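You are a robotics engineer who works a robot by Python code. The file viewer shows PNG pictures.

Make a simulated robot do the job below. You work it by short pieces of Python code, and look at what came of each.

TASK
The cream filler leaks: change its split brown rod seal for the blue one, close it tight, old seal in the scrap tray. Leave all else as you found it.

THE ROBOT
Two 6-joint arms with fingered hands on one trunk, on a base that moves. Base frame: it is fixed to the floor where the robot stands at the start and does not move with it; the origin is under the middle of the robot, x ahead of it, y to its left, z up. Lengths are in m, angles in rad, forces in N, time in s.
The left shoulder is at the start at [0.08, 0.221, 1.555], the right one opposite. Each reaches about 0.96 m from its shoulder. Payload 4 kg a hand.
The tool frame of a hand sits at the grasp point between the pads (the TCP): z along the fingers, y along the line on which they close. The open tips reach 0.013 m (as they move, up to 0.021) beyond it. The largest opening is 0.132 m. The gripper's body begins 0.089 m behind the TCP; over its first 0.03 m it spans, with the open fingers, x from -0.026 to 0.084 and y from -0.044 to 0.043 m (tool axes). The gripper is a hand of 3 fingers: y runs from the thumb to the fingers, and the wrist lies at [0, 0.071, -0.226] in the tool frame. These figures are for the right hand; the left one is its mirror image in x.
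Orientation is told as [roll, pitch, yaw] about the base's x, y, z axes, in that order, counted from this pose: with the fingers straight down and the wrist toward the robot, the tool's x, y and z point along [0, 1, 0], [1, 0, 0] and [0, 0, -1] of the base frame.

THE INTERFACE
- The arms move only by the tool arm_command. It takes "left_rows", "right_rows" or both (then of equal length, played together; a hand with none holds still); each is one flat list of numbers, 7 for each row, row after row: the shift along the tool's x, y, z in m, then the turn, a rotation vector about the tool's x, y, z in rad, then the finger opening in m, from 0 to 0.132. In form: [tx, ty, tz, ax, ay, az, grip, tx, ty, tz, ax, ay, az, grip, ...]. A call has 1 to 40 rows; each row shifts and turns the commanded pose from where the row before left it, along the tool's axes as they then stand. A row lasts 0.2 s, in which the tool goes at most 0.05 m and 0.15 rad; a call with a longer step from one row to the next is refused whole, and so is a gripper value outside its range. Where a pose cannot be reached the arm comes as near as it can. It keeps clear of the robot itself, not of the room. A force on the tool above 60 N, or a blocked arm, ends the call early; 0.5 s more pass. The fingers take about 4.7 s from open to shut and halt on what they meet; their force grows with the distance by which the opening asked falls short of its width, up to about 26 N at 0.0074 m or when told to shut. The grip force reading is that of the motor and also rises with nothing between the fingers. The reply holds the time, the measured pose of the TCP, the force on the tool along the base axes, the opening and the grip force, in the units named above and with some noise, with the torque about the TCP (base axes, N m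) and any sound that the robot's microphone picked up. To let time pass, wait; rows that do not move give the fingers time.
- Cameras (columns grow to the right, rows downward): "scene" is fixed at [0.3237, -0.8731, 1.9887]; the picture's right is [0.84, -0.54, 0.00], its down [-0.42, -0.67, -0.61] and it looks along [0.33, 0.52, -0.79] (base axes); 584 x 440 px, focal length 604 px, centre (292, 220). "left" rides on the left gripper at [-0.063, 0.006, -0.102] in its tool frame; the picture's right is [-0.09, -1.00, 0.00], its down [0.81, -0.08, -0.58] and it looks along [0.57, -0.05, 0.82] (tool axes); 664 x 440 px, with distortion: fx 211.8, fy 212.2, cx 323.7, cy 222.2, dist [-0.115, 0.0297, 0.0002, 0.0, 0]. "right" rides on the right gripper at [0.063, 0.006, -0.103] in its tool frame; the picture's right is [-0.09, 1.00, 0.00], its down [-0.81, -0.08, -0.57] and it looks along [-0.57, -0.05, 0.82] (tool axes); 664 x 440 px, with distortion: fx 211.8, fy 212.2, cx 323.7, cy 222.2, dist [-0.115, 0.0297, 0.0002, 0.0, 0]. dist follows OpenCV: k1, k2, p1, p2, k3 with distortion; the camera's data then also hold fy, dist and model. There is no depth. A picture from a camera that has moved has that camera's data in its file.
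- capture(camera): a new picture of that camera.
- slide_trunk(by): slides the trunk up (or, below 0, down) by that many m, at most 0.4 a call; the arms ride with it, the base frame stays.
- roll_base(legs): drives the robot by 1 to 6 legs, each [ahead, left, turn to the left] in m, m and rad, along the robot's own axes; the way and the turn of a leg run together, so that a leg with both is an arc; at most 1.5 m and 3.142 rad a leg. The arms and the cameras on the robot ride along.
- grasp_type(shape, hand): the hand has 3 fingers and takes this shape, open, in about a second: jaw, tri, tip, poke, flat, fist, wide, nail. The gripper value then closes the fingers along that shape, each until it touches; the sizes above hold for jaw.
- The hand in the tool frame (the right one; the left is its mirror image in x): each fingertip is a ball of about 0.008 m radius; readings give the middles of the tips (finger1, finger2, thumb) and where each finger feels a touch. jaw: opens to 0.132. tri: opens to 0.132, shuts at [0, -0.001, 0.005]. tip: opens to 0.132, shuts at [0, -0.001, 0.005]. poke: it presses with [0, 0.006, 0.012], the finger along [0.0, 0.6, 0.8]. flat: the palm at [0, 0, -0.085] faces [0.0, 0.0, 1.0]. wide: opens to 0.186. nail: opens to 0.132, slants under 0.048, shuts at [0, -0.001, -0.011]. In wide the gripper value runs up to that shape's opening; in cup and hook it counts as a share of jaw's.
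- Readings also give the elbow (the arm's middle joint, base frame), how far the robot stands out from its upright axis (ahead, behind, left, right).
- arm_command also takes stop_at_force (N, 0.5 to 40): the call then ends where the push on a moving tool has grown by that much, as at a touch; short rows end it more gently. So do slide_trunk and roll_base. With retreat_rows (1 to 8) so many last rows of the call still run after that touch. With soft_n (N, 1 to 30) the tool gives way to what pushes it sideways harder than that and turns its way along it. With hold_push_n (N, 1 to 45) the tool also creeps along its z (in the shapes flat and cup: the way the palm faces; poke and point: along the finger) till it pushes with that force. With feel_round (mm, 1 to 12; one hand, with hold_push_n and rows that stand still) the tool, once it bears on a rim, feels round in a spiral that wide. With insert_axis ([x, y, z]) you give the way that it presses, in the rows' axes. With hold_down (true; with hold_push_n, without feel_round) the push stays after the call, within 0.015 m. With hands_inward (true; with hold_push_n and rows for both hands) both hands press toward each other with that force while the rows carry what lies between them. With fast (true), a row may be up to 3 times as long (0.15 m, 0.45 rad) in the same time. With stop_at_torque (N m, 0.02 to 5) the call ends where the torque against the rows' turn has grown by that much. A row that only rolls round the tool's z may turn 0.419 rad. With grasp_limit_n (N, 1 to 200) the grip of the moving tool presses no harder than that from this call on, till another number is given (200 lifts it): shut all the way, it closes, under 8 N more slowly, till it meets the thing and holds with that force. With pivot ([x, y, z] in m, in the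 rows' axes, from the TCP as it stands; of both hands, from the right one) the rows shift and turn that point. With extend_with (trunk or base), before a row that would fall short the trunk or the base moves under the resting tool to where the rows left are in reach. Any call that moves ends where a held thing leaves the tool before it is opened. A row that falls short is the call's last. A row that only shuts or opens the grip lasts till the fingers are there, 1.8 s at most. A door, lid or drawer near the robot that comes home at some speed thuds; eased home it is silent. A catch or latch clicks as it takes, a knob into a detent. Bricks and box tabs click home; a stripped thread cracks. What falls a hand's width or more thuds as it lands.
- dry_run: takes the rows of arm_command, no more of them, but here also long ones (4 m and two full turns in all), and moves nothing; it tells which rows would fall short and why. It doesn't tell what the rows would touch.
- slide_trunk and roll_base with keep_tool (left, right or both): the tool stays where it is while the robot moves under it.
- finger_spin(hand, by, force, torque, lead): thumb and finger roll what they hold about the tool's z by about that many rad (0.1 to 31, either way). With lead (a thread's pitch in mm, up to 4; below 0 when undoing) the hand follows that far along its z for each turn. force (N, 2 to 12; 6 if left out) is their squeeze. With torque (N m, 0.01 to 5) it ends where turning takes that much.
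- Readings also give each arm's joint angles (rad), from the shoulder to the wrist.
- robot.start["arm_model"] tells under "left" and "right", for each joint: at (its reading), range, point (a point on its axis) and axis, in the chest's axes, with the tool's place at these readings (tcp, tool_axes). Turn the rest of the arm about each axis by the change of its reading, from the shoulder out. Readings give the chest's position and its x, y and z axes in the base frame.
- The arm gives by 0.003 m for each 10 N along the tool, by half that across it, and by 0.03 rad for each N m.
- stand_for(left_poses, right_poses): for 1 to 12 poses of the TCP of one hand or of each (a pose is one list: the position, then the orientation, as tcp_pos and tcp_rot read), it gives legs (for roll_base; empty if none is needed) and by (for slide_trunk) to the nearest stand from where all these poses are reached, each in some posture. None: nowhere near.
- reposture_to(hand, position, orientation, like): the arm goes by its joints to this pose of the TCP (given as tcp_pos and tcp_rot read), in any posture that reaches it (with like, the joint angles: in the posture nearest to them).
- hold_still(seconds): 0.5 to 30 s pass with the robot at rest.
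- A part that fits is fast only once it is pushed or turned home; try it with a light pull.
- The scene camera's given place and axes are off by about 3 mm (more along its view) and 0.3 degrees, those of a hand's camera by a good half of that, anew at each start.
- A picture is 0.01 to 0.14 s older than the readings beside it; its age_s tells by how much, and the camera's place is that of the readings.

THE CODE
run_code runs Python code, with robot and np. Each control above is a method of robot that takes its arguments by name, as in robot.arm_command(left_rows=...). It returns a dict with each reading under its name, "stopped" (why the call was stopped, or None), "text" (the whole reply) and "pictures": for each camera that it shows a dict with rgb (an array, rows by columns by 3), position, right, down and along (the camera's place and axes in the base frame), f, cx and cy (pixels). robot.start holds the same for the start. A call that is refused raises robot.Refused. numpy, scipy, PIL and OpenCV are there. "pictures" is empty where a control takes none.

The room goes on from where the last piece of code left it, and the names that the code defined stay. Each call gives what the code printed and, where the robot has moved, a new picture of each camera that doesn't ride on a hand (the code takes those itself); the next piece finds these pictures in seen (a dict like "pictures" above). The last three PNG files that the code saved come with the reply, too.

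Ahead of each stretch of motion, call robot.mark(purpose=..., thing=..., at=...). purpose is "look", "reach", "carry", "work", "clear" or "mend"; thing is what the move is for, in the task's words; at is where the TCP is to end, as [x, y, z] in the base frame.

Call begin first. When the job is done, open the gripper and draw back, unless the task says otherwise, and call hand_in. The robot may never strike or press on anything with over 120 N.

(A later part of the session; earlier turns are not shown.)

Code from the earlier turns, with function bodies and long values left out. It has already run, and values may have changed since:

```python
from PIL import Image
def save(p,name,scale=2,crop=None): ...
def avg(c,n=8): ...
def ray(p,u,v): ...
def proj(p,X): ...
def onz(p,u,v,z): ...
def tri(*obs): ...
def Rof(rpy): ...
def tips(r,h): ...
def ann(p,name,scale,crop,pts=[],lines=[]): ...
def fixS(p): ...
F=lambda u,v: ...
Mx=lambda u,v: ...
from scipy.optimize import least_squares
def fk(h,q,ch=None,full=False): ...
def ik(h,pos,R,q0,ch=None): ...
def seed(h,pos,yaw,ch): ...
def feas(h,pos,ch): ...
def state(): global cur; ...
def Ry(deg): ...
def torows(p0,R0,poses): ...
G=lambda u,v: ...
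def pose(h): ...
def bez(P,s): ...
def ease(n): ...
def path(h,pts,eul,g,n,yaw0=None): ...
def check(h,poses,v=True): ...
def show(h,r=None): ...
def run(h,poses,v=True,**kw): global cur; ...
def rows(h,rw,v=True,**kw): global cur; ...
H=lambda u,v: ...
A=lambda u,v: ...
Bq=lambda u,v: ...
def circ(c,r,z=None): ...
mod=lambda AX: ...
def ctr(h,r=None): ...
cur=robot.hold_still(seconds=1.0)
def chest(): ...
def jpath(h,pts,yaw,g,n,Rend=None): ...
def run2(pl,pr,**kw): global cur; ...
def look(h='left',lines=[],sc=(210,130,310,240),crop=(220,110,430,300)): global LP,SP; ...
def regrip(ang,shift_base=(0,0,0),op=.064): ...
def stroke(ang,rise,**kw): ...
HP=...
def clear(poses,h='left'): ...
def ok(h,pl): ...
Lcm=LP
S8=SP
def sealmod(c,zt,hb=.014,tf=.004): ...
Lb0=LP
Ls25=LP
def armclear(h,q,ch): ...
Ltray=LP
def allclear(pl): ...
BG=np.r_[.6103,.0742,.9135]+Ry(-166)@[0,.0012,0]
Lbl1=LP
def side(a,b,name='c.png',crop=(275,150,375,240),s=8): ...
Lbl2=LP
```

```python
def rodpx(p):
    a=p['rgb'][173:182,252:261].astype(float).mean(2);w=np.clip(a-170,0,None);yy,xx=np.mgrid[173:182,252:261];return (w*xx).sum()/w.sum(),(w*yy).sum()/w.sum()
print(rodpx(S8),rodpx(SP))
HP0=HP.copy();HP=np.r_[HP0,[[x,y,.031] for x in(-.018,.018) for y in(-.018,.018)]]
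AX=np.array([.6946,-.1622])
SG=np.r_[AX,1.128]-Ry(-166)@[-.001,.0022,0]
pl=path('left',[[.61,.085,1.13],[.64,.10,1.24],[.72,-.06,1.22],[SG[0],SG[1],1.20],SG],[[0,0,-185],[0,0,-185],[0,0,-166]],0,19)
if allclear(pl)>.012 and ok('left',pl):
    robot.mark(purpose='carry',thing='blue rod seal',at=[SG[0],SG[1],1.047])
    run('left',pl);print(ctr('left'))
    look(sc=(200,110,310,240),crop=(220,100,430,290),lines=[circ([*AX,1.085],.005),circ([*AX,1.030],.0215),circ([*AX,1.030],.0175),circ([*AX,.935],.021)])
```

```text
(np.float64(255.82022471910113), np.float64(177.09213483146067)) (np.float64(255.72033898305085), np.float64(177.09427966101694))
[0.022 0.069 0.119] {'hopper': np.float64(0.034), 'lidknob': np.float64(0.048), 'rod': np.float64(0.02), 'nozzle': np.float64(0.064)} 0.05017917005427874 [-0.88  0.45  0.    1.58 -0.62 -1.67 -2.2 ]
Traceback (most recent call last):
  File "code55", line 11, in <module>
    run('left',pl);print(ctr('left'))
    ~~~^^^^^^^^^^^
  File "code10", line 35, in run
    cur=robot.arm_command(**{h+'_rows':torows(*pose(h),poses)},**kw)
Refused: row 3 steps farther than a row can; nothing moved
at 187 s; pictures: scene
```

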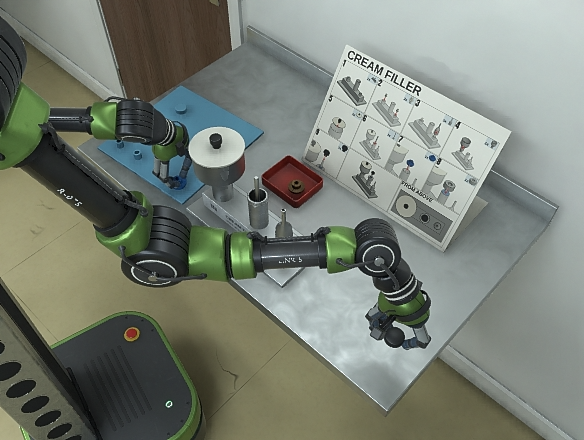

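```python
def apath(h,pts,eul,g,n,yaw0=None):
    p0,R0=pose(h);e0=np.degrees(cur[h+'_tcp_rot'])
    ref=eul[-1][2] if yaw0 is None else yaw0
    e0[2]+=360*round((ref-e0[2])/360)
    ss=np.linspace(0,1,200);X=np.array([bez([p0]+list(pts),s) for s in ss]);L=np.r_[0,np.cumsum(np.linalg.norm(np.diff(X,axis=0),axis=1))]
    w=np.minimum(np.minimum(np.arange(n)+.6,np.arange(n)[::-1]+.6),4);u=np.cumsum(w)/w.sum()
    return [(bez([p0]+list(pts),s),Rof(np.radians(bez([e0]+list(eul),k))),g) for s,k in zip(np.interp(u*L[-1],L,ss),u)]
pl=apath('left',[[.61,.085,1.13],[.64,.10,1.24],[.72,-.06,1.22],[SG[0],SG[1],1.20],SG],[[0,0,-180],[0,0,-190],[0,0,-166]],0,22)
if allclear(pl)>.012 and ok('left',pl):
    robot.mark(purpose='carry',thing='blue rod seal',at=[SG[0],SG[1],1.047])
    run('left',pl);print(ctr('left'))
    look(sc=(200,110,310,240),crop=(220,100,430,290),lines=[circ([*AX,1.085],.005),circ([*AX,1.030],.0215),circ([*AX,1.030],.0175),circ([*AX,.935],.021)])
```

```text
[0.022 0.069 0.119] {'hopper': np.float64(0.031), 'lidknob': np.float64(0.048), 'rod': np.float64(0.02), 'nozzle': np.float64(0.064)} 0.02880512017269424 [-0.88  0.45  0.    1.58 -0.62 -1.67 -2.2 ]
t 191.7 stopped None
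  left_tcp_pos: [0.696, -0.1632, 1.1288]
  left_tcp_rot: [0.005, 0.004, -2.899]
  left_contact_force: [0.2, 0.6, -0.6]
  left_wrist_torque: [0.02, 0.03, 0.01]
  left_finger_gap: 0.0139
  left_grip_force: 16.2
  left_fingertips: [[-0.0118, 0.014, 0.0039], [0.0117, 0.0136, 0.005], [0.0001, -0.0135, 0.0039]]
  left_touch: [[-0.0082, 0.0096, 0.0037], [0.0066, 0.0099, 0.0045], [-0.0021, -0.0094, 0.0041]]
  left_joint angles: [-0.888, 0.435, 0.0, 1.614, -0.628, -1.672, -2.196]
  left joints allow a turn about the tool's z of: [0.873, -0.524]
(array([-0.0002,  0.0027,  0.0043]), 0.0162, array([ 0.6934, -0.1636,  1.1245]))
at 192 s; pictures: scene, a.png, b.png
```

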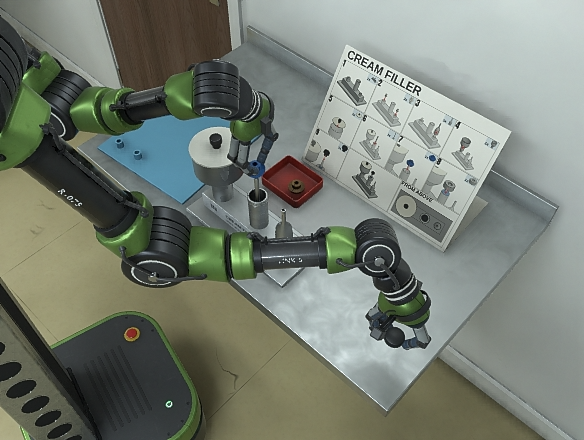

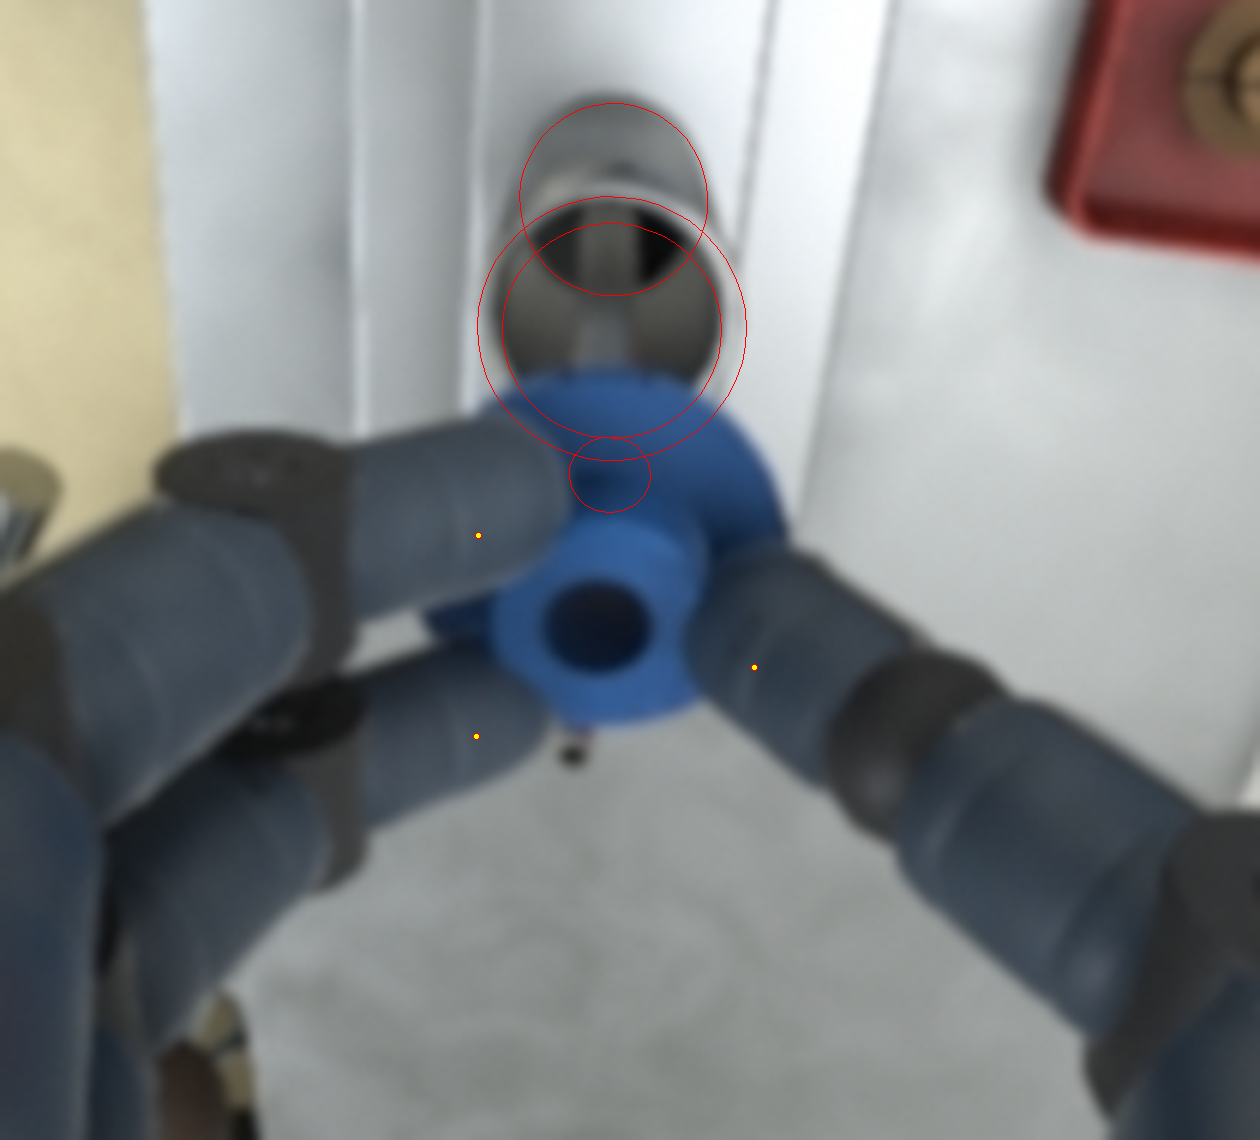

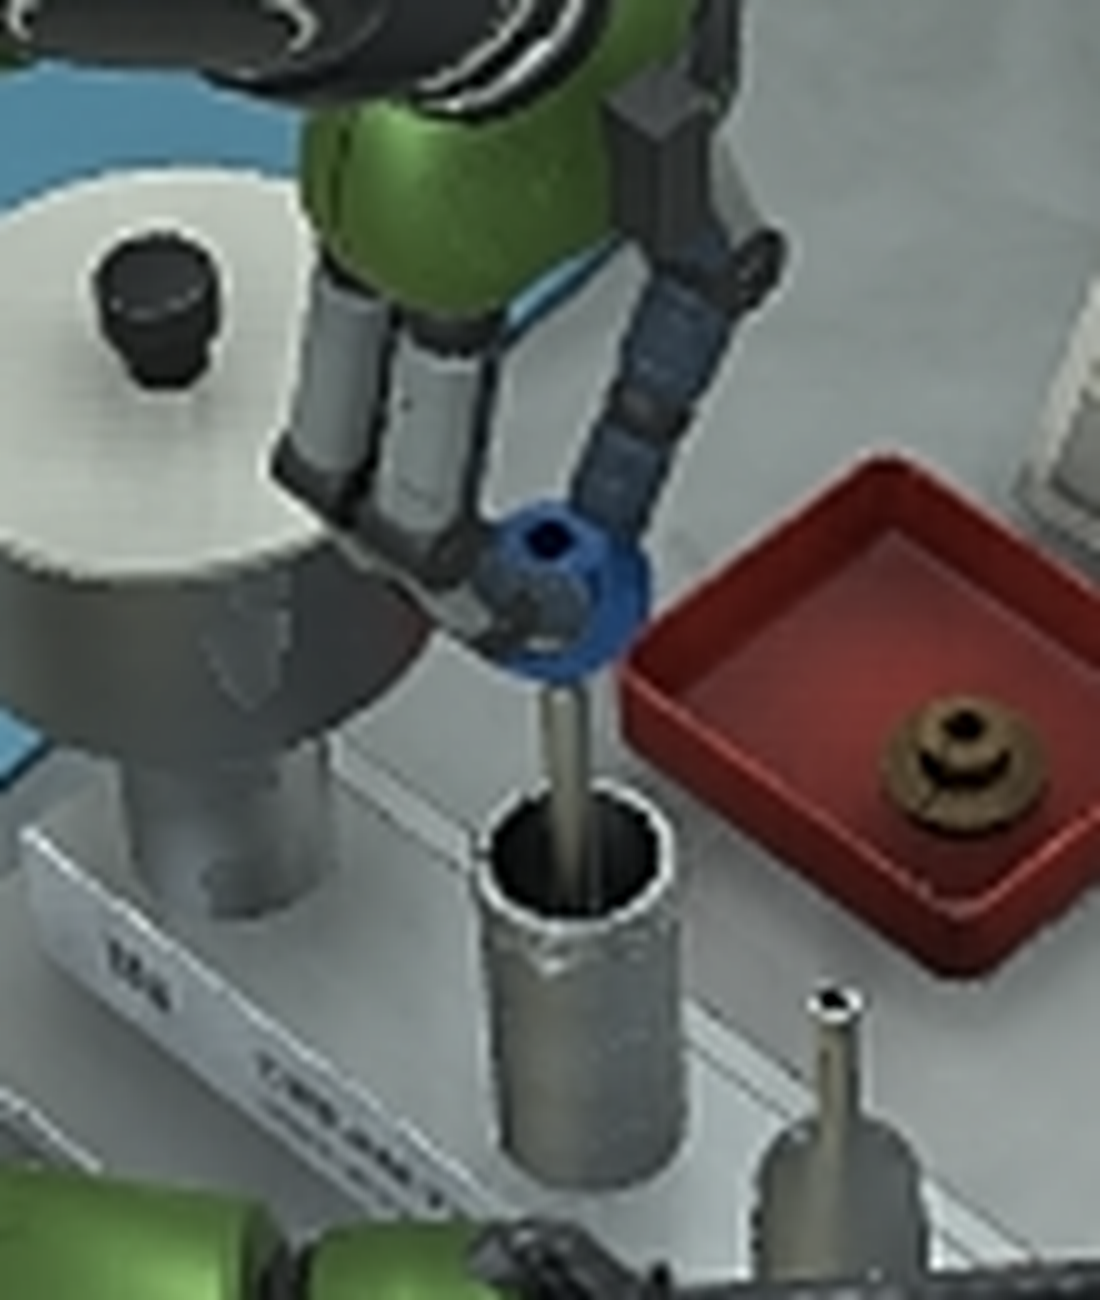

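```python
Lh=LP;Sh=SP
C1=lambda u,v:(220+u/6-.5,100+v/6-.5);C0=lambda u,v:(220+u/6-.5,110+v/6-.5)
def fitc(p,pts,z,r=None):
    E=np.array([onz(p,*uv,z)[:2] for uv in pts])
    f=lambda s:np.linalg.norm(E-s[:2],axis=1)-(r or s[2])
    return least_squares(f,np.r_[AX,.02] if r is None else AX.copy()).x
print('hole',onz(Lh,*C1(598,627),1.1265),'flange',fitc(Lh,[C1(*x) for x in[(605,368),(500,398),(700,395),(760,455),(790,535),(425,615),(690,708),(615,727)]],1.1145))
print('rim',fitc(Lh,[C1(*x) for x in[(608,203),(540,228),(495,310),(510,375),(680,228),(722,315),(705,375)]],1.030))
print('ref: hole',onz(Ls25,*C0(630,566),1.0705),'rodtop',onz(Ls25,*C0(633,662),1.085),'rim',fitc(Ls25,[C0(*x) for x in[(632,252),(545,280),(492,345),(720,278),(780,365)]],1.030,.0185))
print('scene hole',onz(Sh,200+547/10-.5,110+540/10-.5,1.1265),'rod',onz(Sh,255.75,177.1,1.085))
save(Lh,'a.png',14,(280,110,365,230))
```

```text
hole [ 0.6928 -0.1599  1.1265] flange [ 0.6928 -0.1594  0.0201]
rim [ 0.6933 -0.1602  0.0181]
ref: hole [ 0.692  -0.1607  1.0705] rodtop [ 0.6926 -0.1618  1.085 ] rim [ 0.6925 -0.1607]
scene hole [ 0.693  -0.1633  1.1265] rod [ 0.6947 -0.1625  1.085 ]
at 192 s; pictures: a.png
```

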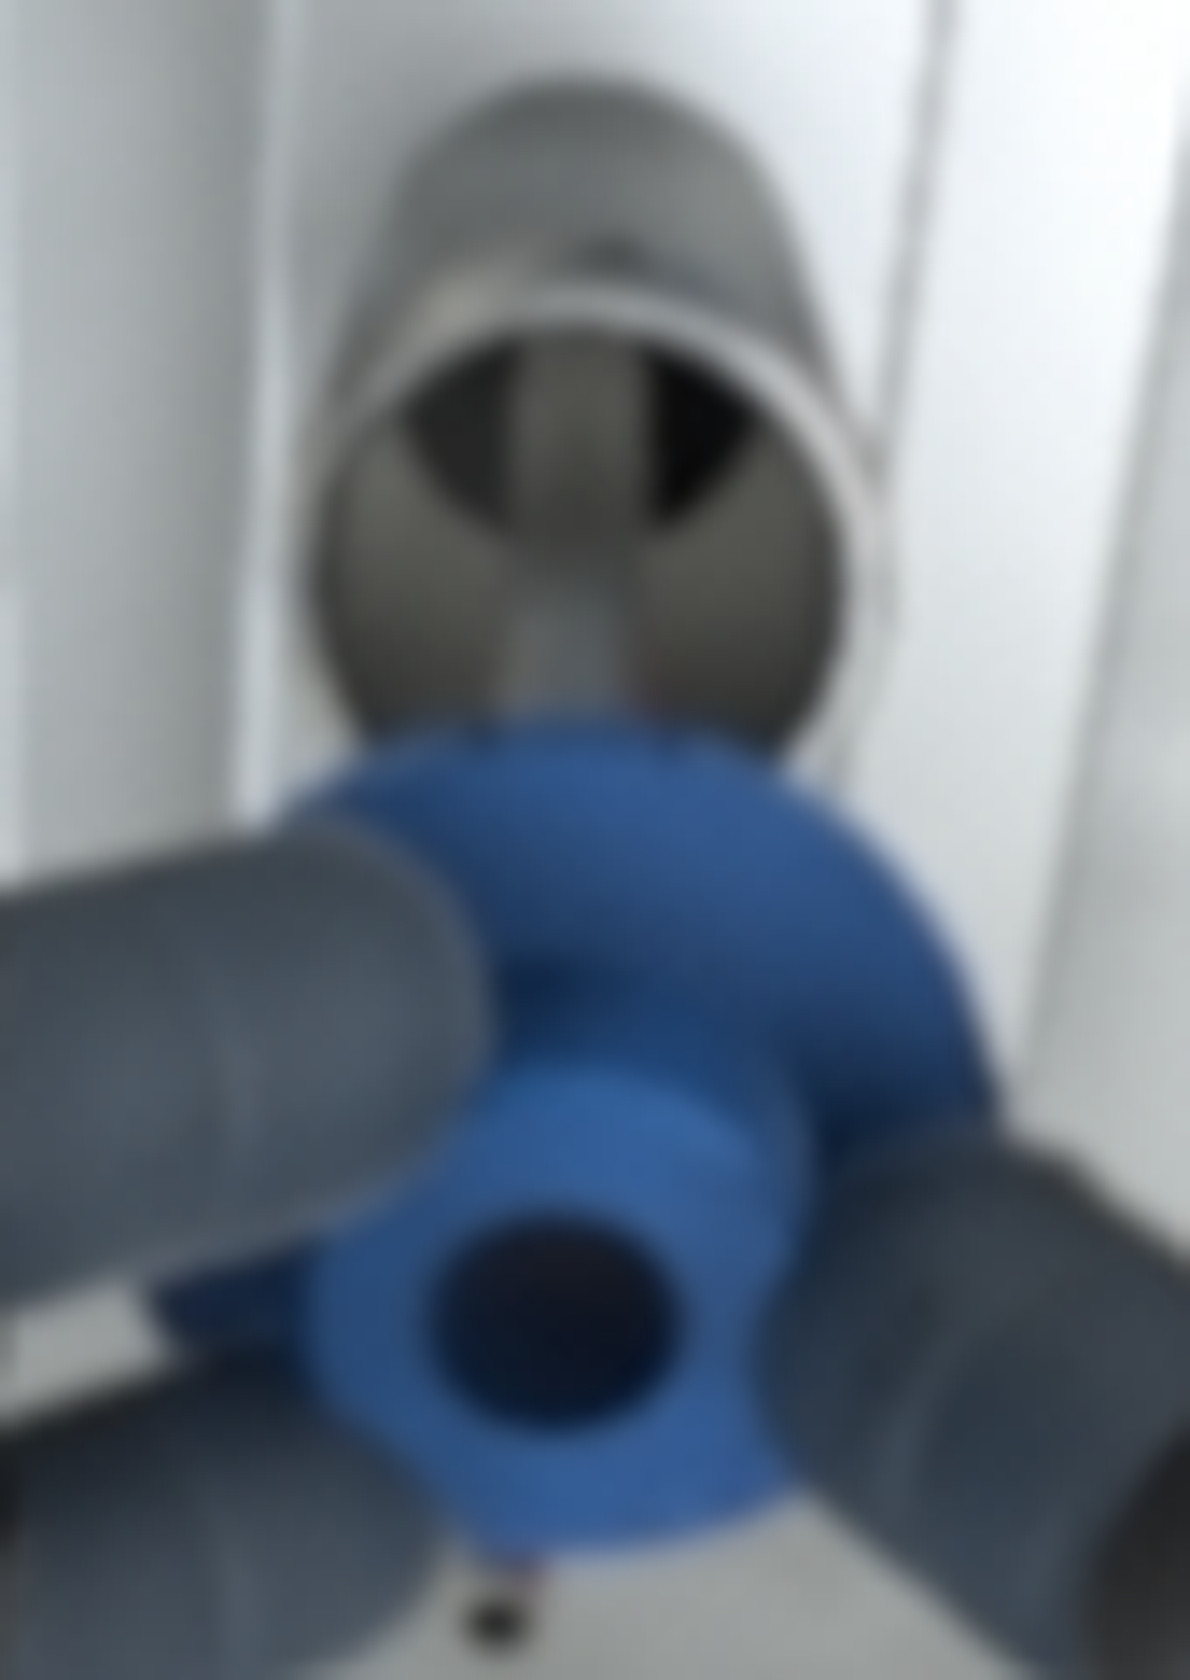

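```python
p0,R0_=pose('left')
pl=[(p0+[.0006,-.0004,-z],R0_,0) for z in np.r_[.004,.008,.011,.0135,.016,.0185,.021,np.arange(.025,.073,.0045),.075,.077,.079,.081,.083,.085]]
run('left',pl,stop_at_force=4);print(ctr('left'))
look()
```

```text
t 197.2 stopped stopped in row 24 (left hand): the force on the tool changed by as much as was asked; the commanded pose now lies on the row's line, as far along as the tool got
  left_tcp_pos: [0.6963, -0.1632, 1.0481]
  left_tcp_rot: [0.004, 0.004, -2.899]
  left_contact_force: [-1.1, 1.3, 0.6]
  left_wrist_torque: [0.06, 0.0, -0.01]
  left_finger_gap: 0.014
  left_grip_force: 15.6
  left_fingertips: [[-0.0118, 0.014, 0.0039], [0.012, 0.0133, 0.0064], [-0.0009, -0.0145, 0.0046]]
  left_touch: [[-0.0077, 0.0107, 0.0049], [0.0072, 0.01, 0.0046], [-0.0015, -0.0094, 0.0036]]
  left_joint angles: [-0.887, 0.382, 0.0, 1.454, -0.627, -1.501, -2.073]
  left joints allow a turn about the tool's z of: [0.873, -0.873]
  stopped in row 24 (left hand): the force on the tool changed by as much as was asked; the commanded pose now lies on the row's line, as far along as the tool got
(array([-0.0002,  0.0021,  0.005 ]), 0.0166, array([ 0.6942, -0.1635,  1.0431]))
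at 197 s; pictures: scene, a.png, b.png
```

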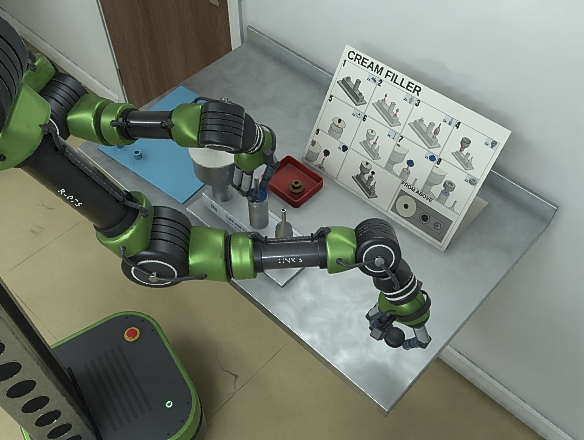

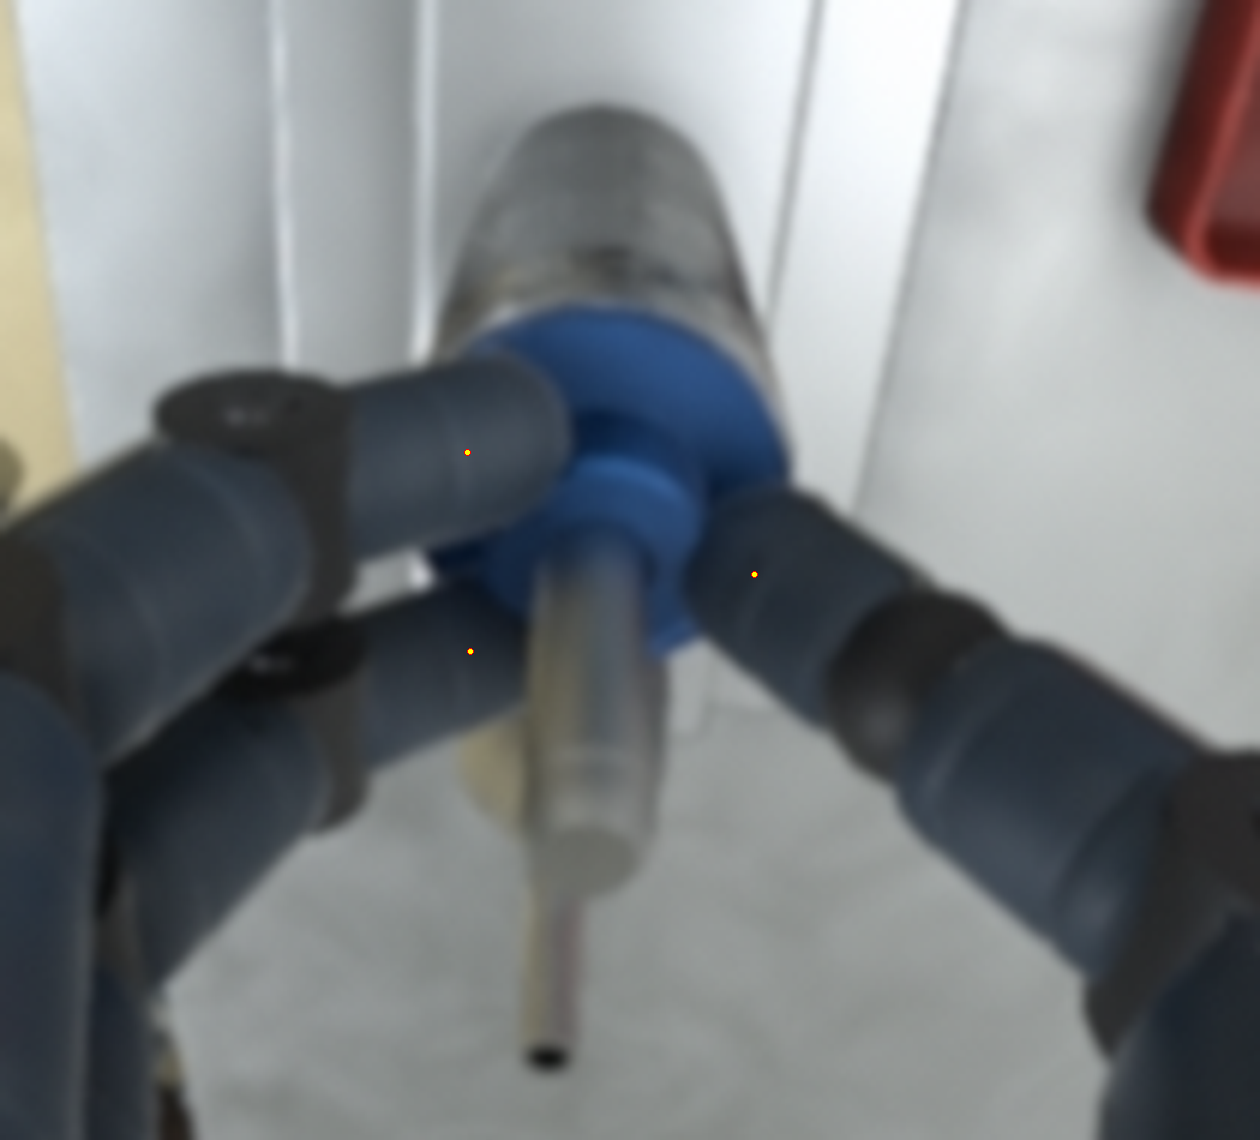

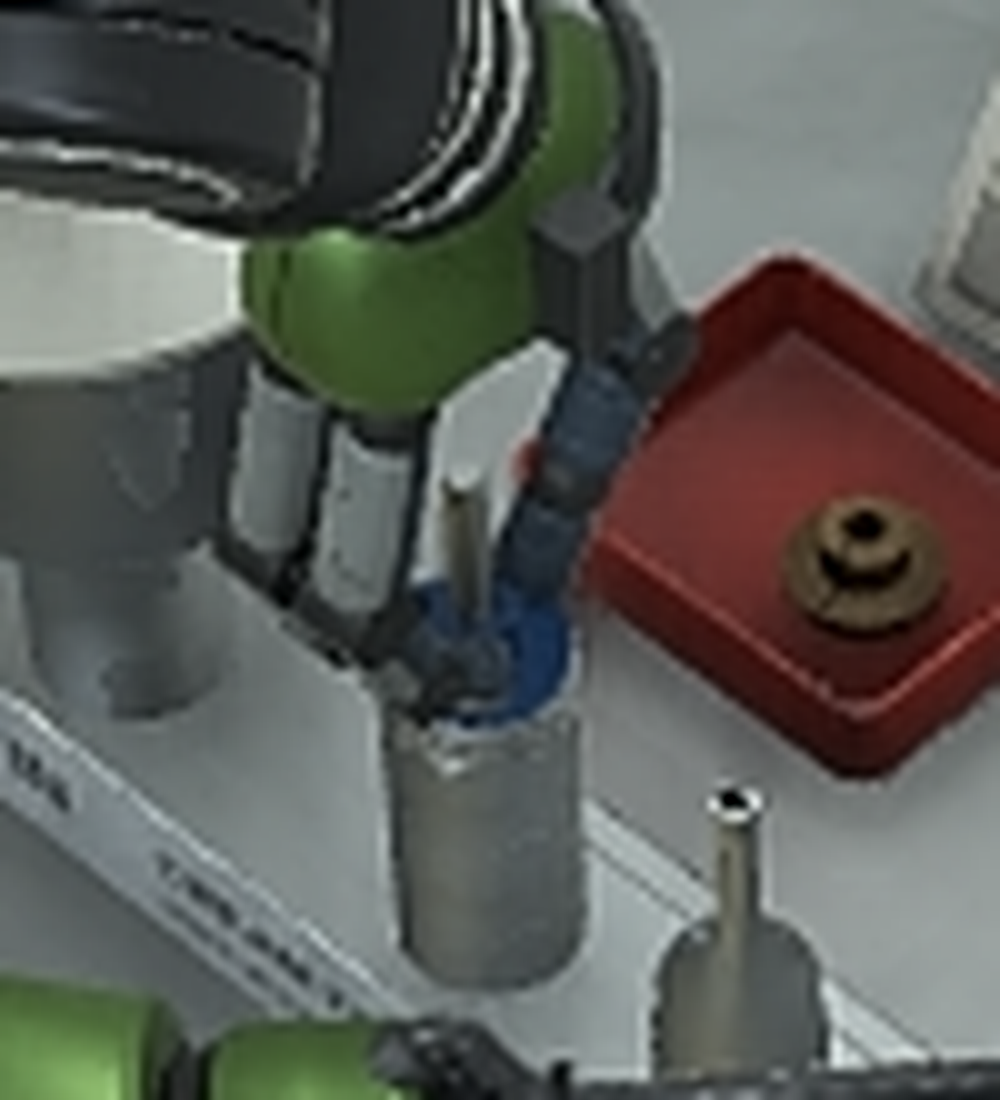

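```python
robot.mark(purpose='work',thing='blue rod seal',at=[.6963,-.1632,1.047])
rows('left',[[0,0,.001,0,0,0,0]]*4+[[0]*7]*2,stop_at_force=12)
robot.mark(purpose='clear',thing='blue rod seal',at=[.6963,-.1632,1.12])
rows('left',[[0,0,-.0015,0,0,0,0],[0,0,-.001,0,0,0,.04],[0,0,0,0,0,0,.04]])
look(lines=[]);side(Lb0,LP,crop=(280,120,370,260),s=8)
```

```text
t 198.6 stopped None
  left_tcp_pos: [0.6962, -0.1631, 1.0478]
  left_tcp_rot: [0.008, 0.01, -2.898]
  left_contact_force: [-0.8, 1.7, 8.4]
  left_mean force: [-0.27, 1.75, 7.83]
  left_wrist_torque: [0.04, -0.09, -0.02]
  left_finger_gap: 0.014
  left_grip_force: 16.3
  left_fingertips: [[-0.0118, 0.014, 0.0039], [0.012, 0.0133, 0.0064], [0.0002, -0.0142, 0.0028]]
  left_touch: [[-0.0078, 0.0103, 0.0052], [0.0078, 0.0095, 0.0051], [-0.0009, -0.0109, 0.0068]]
  left_joint angles: [-0.887, 0.38, 0.0, 1.454, -0.628, -1.496, -2.07]
  left joints allow a turn about the tool's z of: [0.873, -0.873]
t 199.8 stopped None
  left_tcp_pos: [0.6971, -0.1621, 1.0464]
  left_tcp_rot: [0.001, 0.003, -2.895]
  left_contact_force: [0.9, 0.3, 0.1]
  left_wrist_torque: [-0.01, -0.01, -0.01]
  left_finger_gap: 0.0419
  left_grip_force: 0.1
  left_fingertips: [[-0.0127, 0.0314, 0.005], [0.0124, 0.0308, 0.0047], [-0.0002, -0.0286, 0.0035]]
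  left_joint angles: [-0.887, 0.382, 0.0, 1.45, -0.625, -1.499, -2.073]
  left joints allow a turn about the tool's z of: [0.873, -0.873]
at 200 s; pictures: scene, a.png, b.png, c.png
```

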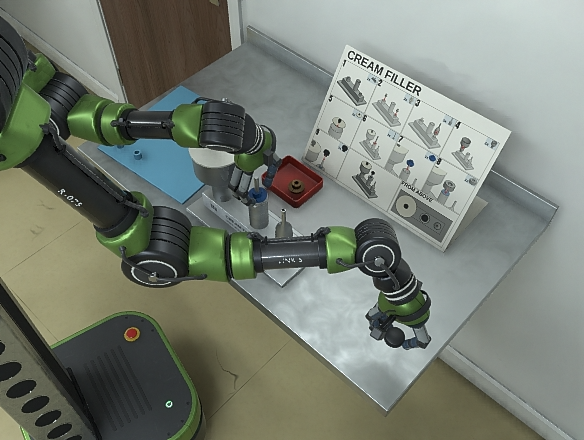

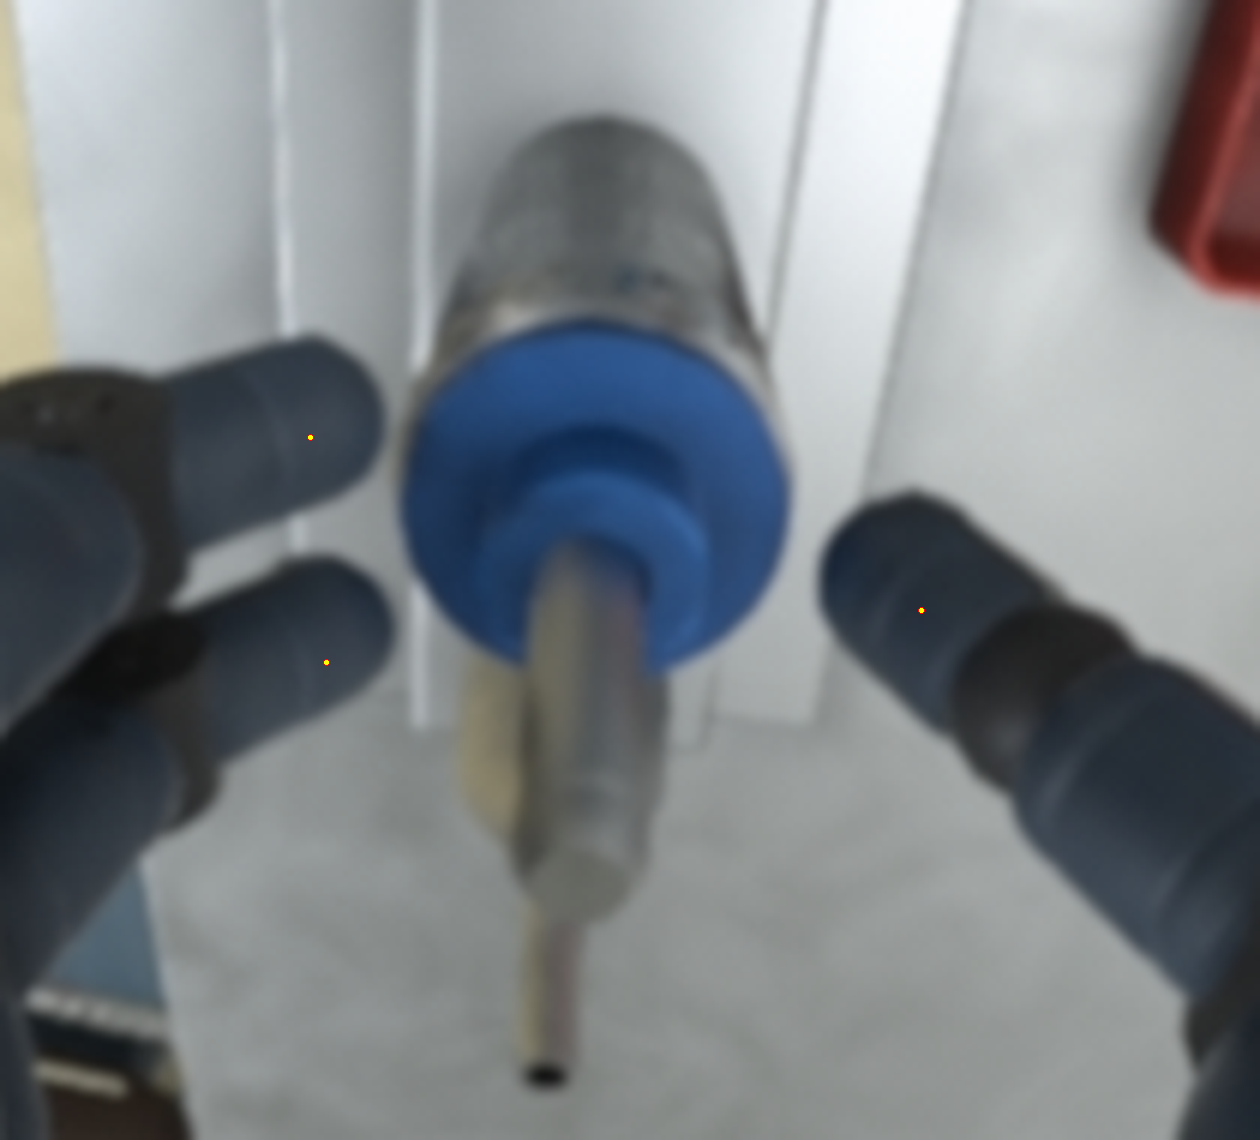

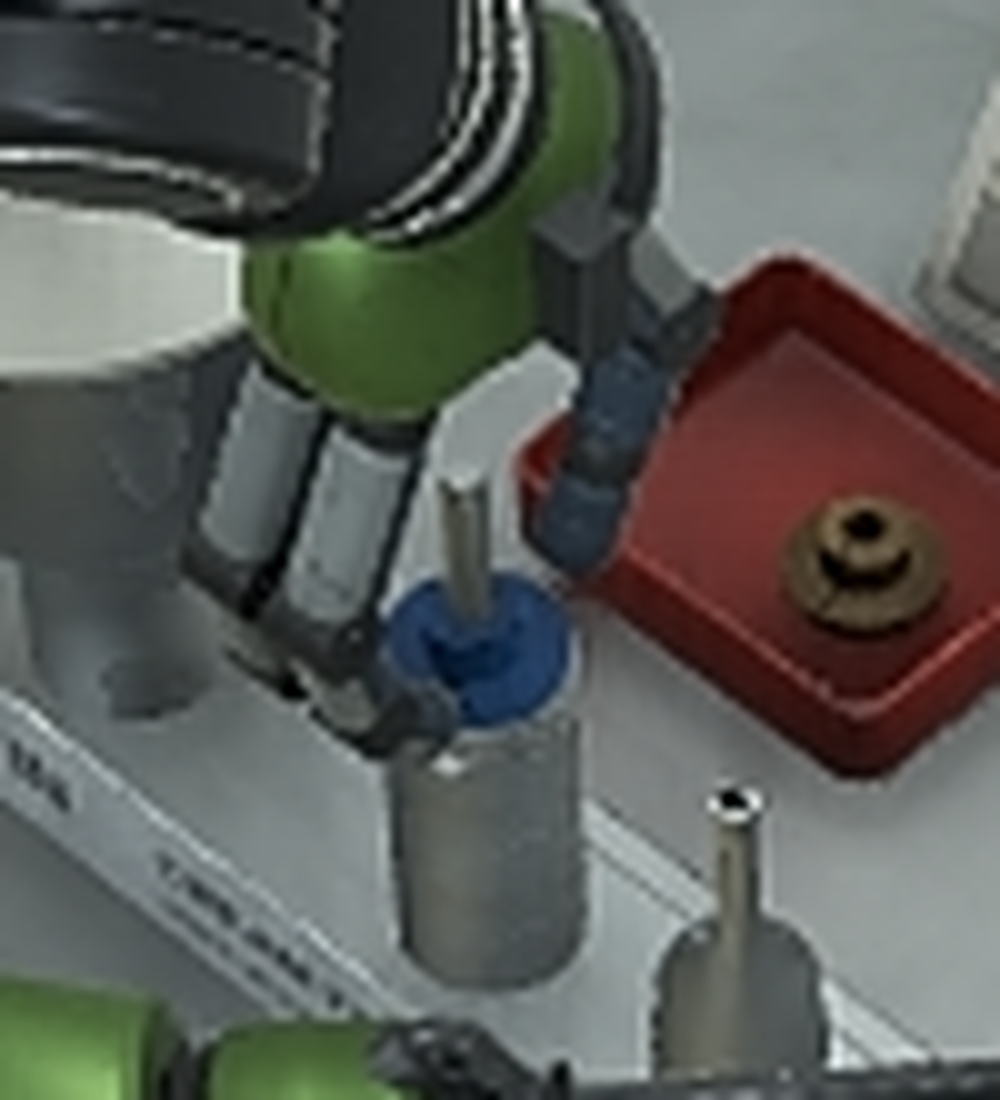

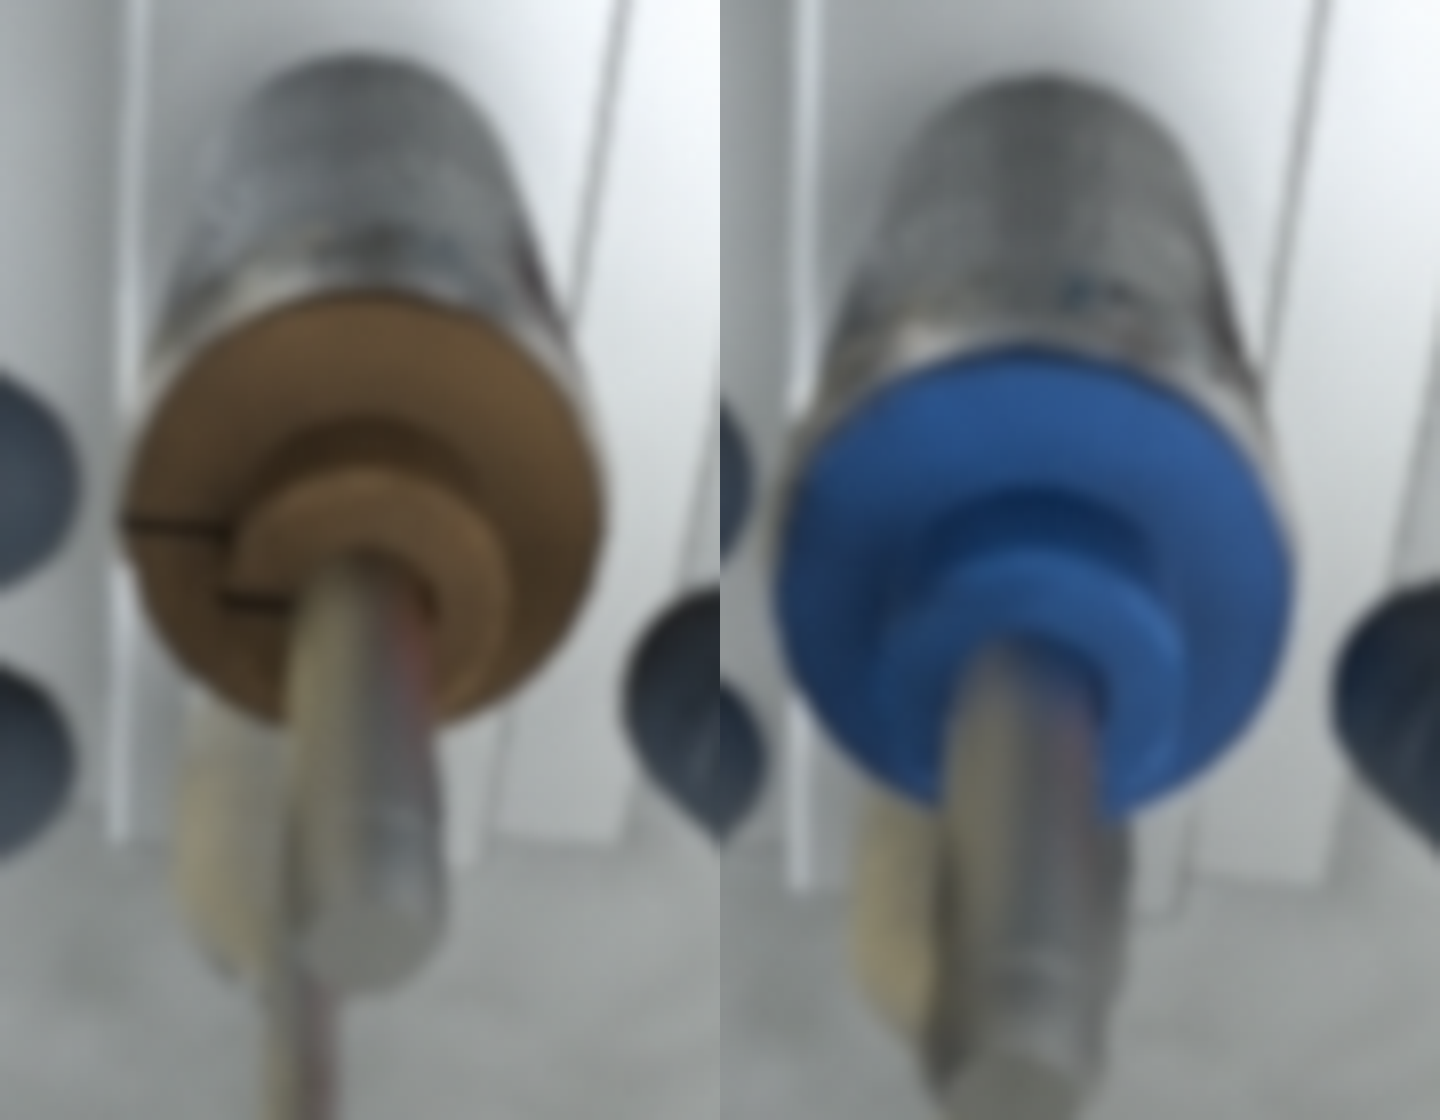

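```python
HP=HP0
p0,R0_=pose('left')
CG=np.array([.7376,.1395,.9022])
pl=apath('left',[p0+[0,0,.17],[.72,-.14,1.20],[.85,.04,1.16],[.738,.15,1.12],CG+[0,0,.12],CG],[[0,0,-166]],.072,22)
print(np.array([p for p,R,g in pl[:7]]))
if allclear(pl)>.012 and ok('left',pl):
    robot.mark(purpose='reach',thing='screw cap',at=CG.tolist())
    run('left',pl)
    look();side(Lcm,LP,crop=(250,140,400,270),s=5)
```

```text
[[ 0.6971 -0.1621  1.0512]
 [ 0.6972 -0.162   1.0642]
 [ 0.6978 -0.1613  1.0851]
 [ 0.7002 -0.1584  1.1139]
 [ 0.7068 -0.1493  1.144 ]
 [ 0.7193 -0.129   1.1651]
 [ 0.7333 -0.1011  1.1724]]
[0.058 0.072 0.042] {'hopper': np.float64(0.03), 'lidknob': np.float64(0.032), 'rod': np.float64(0.022), 'nozzle': np.float64(0.025)} 0.03227045805489224 [-0.26  0.02  0.    1.51 -0.39 -0.93 -2.5 ]
t 204.6 stopped None
  left_tcp_pos: [0.7366, 0.1393, 0.9034]
  left_tcp_rot: [0.001, 0.003, -2.895]
  left_contact_force: [-0.6, 0.2, 1.1]
  left_wrist_torque: [-0.03, 0.04, -0.06]
  left_finger_gap: 0.0712
  left_grip_force: 0.1
  left_fingertips: [[-0.0111, 0.0455, 0.0048], [0.0128, 0.0439, 0.0048], [-0.0001, -0.0453, 0.0043]]
  left_touch: [-, [0.0124, 0.045, 0.0137], -]
  left_joint angles: [-0.264, 0.005, 0.0, 1.525, -0.401, -0.934, -2.494]
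  left joints allow a turn about the tool's z of: [0.349, -2.094]
at 205 s; pictures: scene, a.png, b.png, c.png
```

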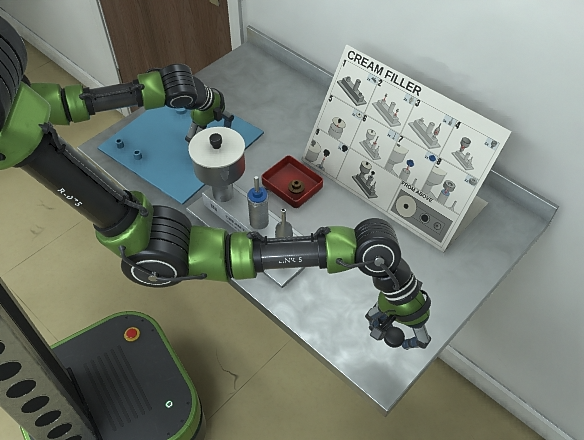

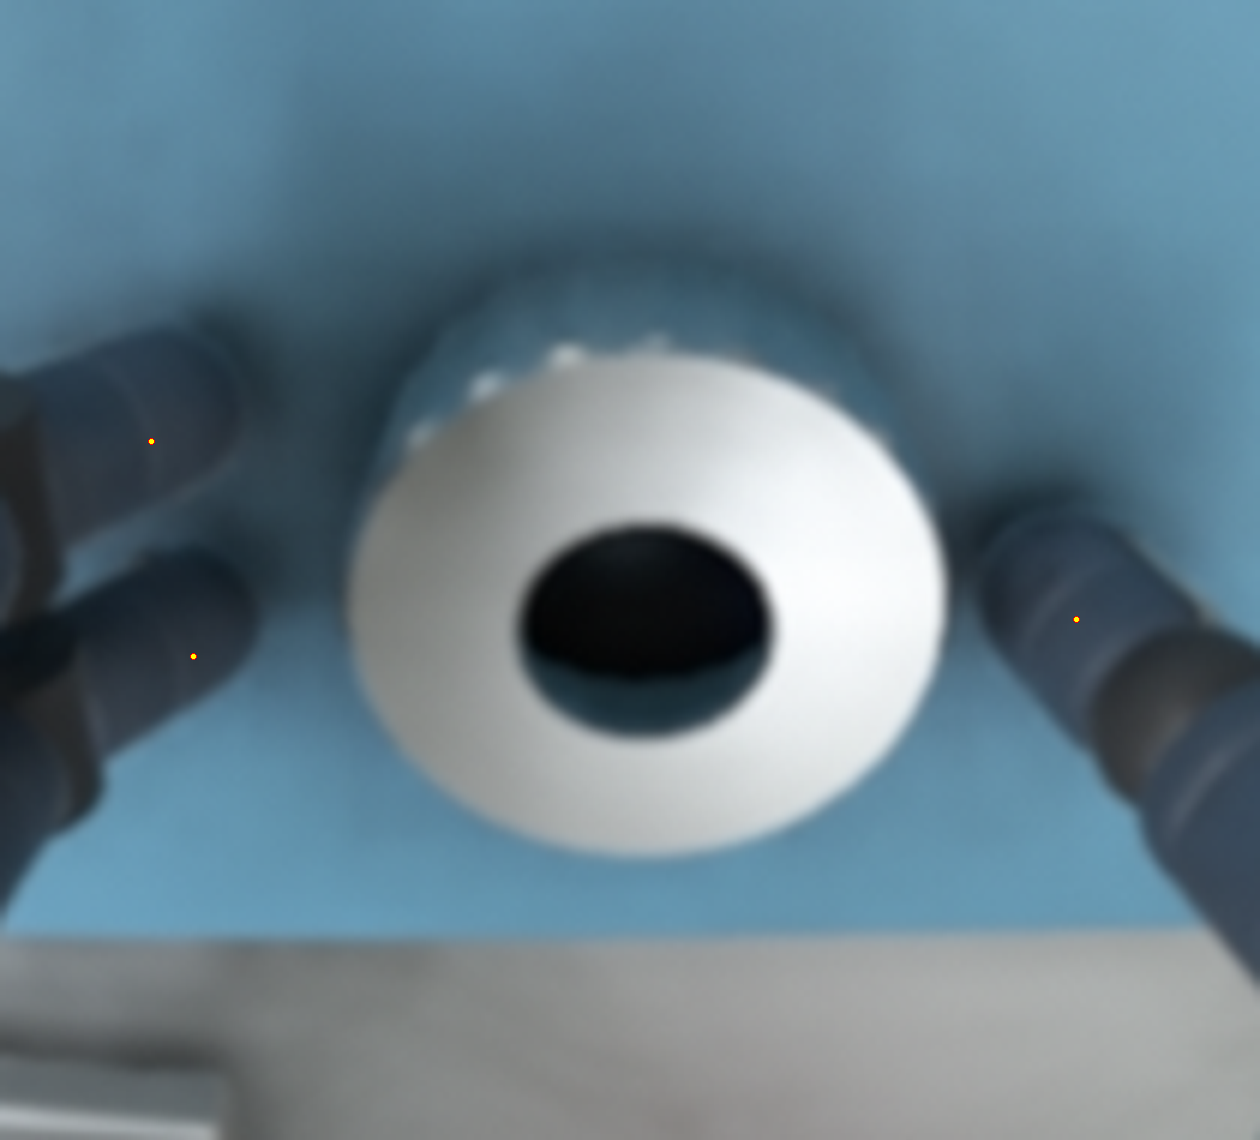

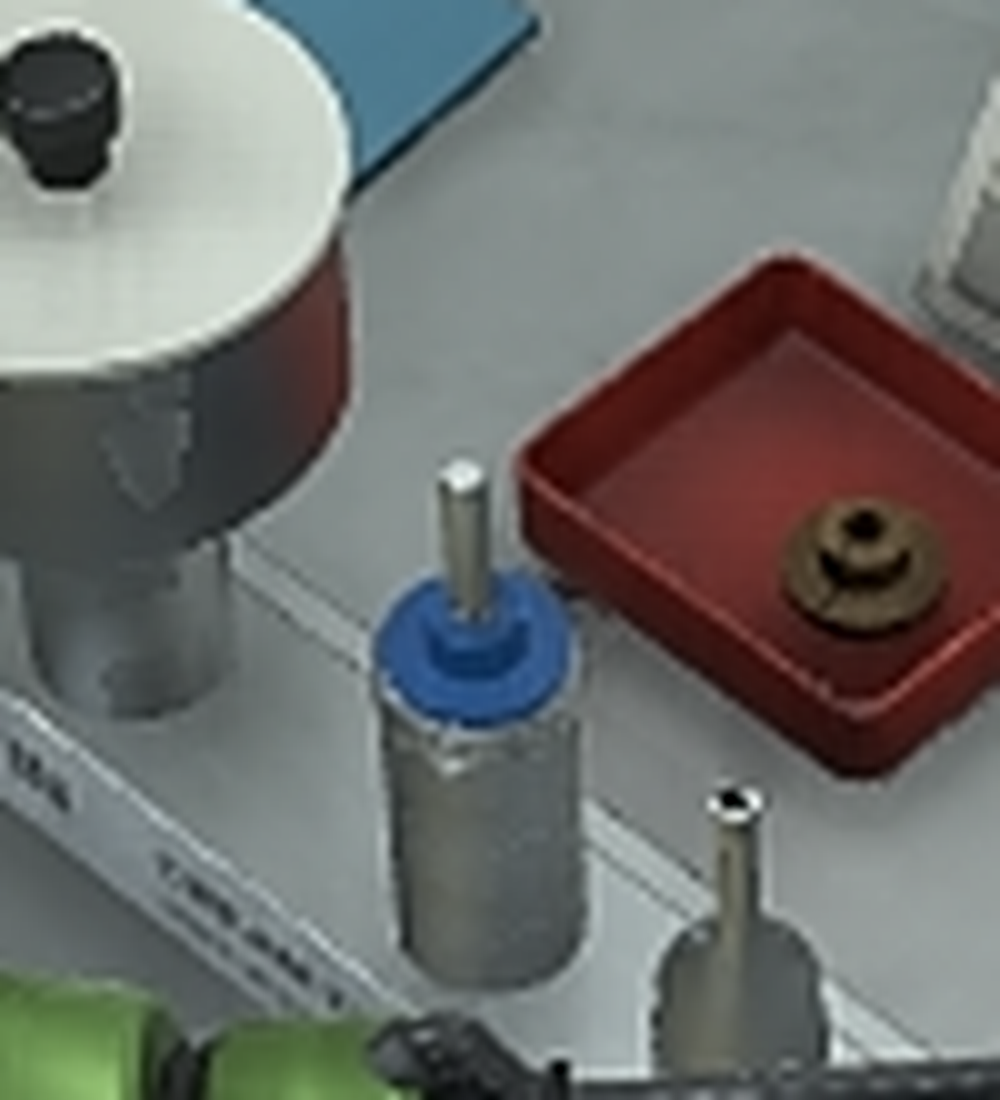

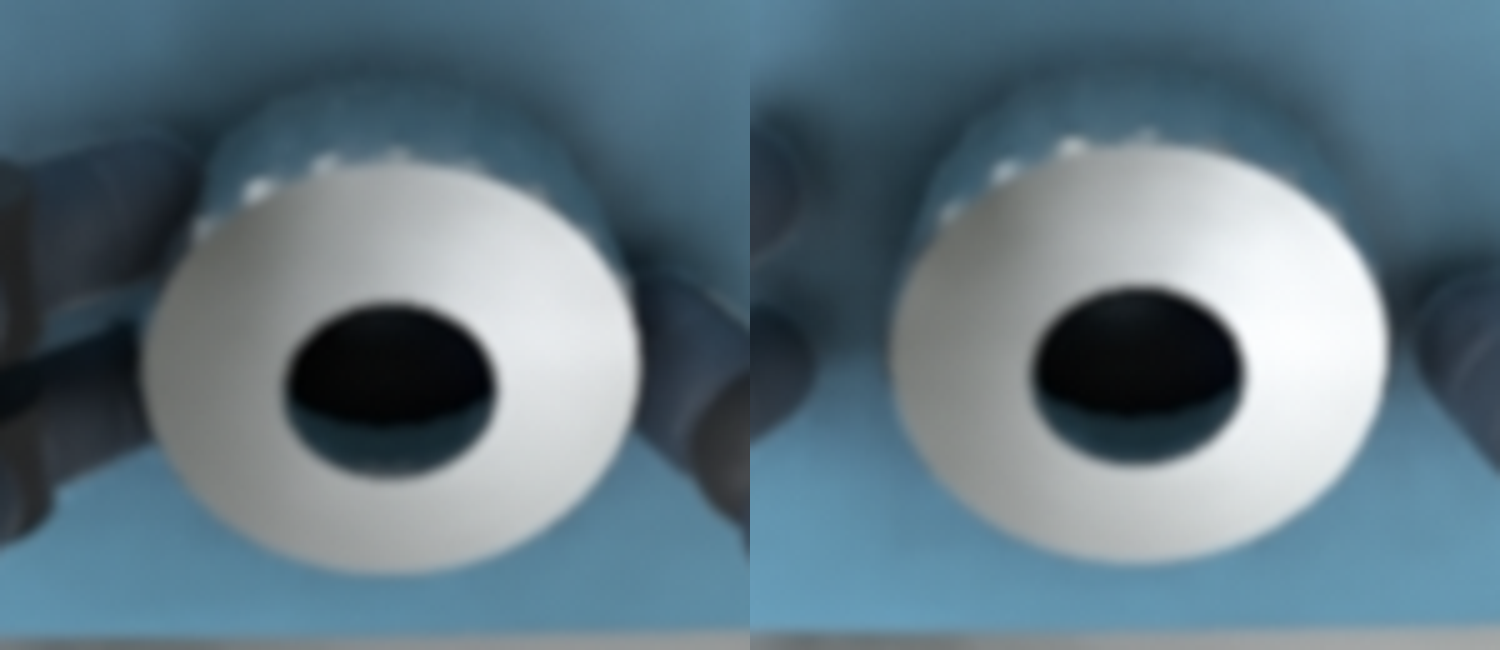

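```python
Sblue=SP
rows('left',[[-.0012,0,-.0016,0,0,0,.07]]+[[0]*7]*4,grasp_limit_n=200)
print(ctr('left'))
look();side(Lcm,LP,crop=(250,140,400,270),s=5)
```

```text
t 207.1 stopped None
  left_tcp_pos: [0.7373, 0.1395, 0.9032]
  left_tcp_rot: [0.001, 0.003, -2.895]
  left_contact_force: [-0.1, -0.1, -0.9]
  left_mean force: [0.14, 0.26, 0.01]
  left_wrist_torque: [-0.02, -0.05, 0.01]
  left_finger_gap: 0.0452
  left_grip_force: 26.0
  left_fingertips: [[-0.0127, 0.0281, 0.0048], [0.0122, 0.0286, 0.0055], [0.0001, -0.0321, 0.0031]]
  left_touch: [[-0.0097, 0.0233, 0.005], [0.0099, 0.024, 0.0056], [-0.0002, -0.0272, 0.0034]]
  left_joint angles: [-0.26, 0.003, 0.0, 1.529, -0.398, -0.932, -2.498]
  left joints allow a turn about the tool's z of: [0.349, -2.094]
(array([ 0.0003, -0.0006,  0.0045]), 0.0315, array([0.738 , 0.1393, 0.8987]))
at 207 s; pictures: scene, a.png, b.png, c.png
```

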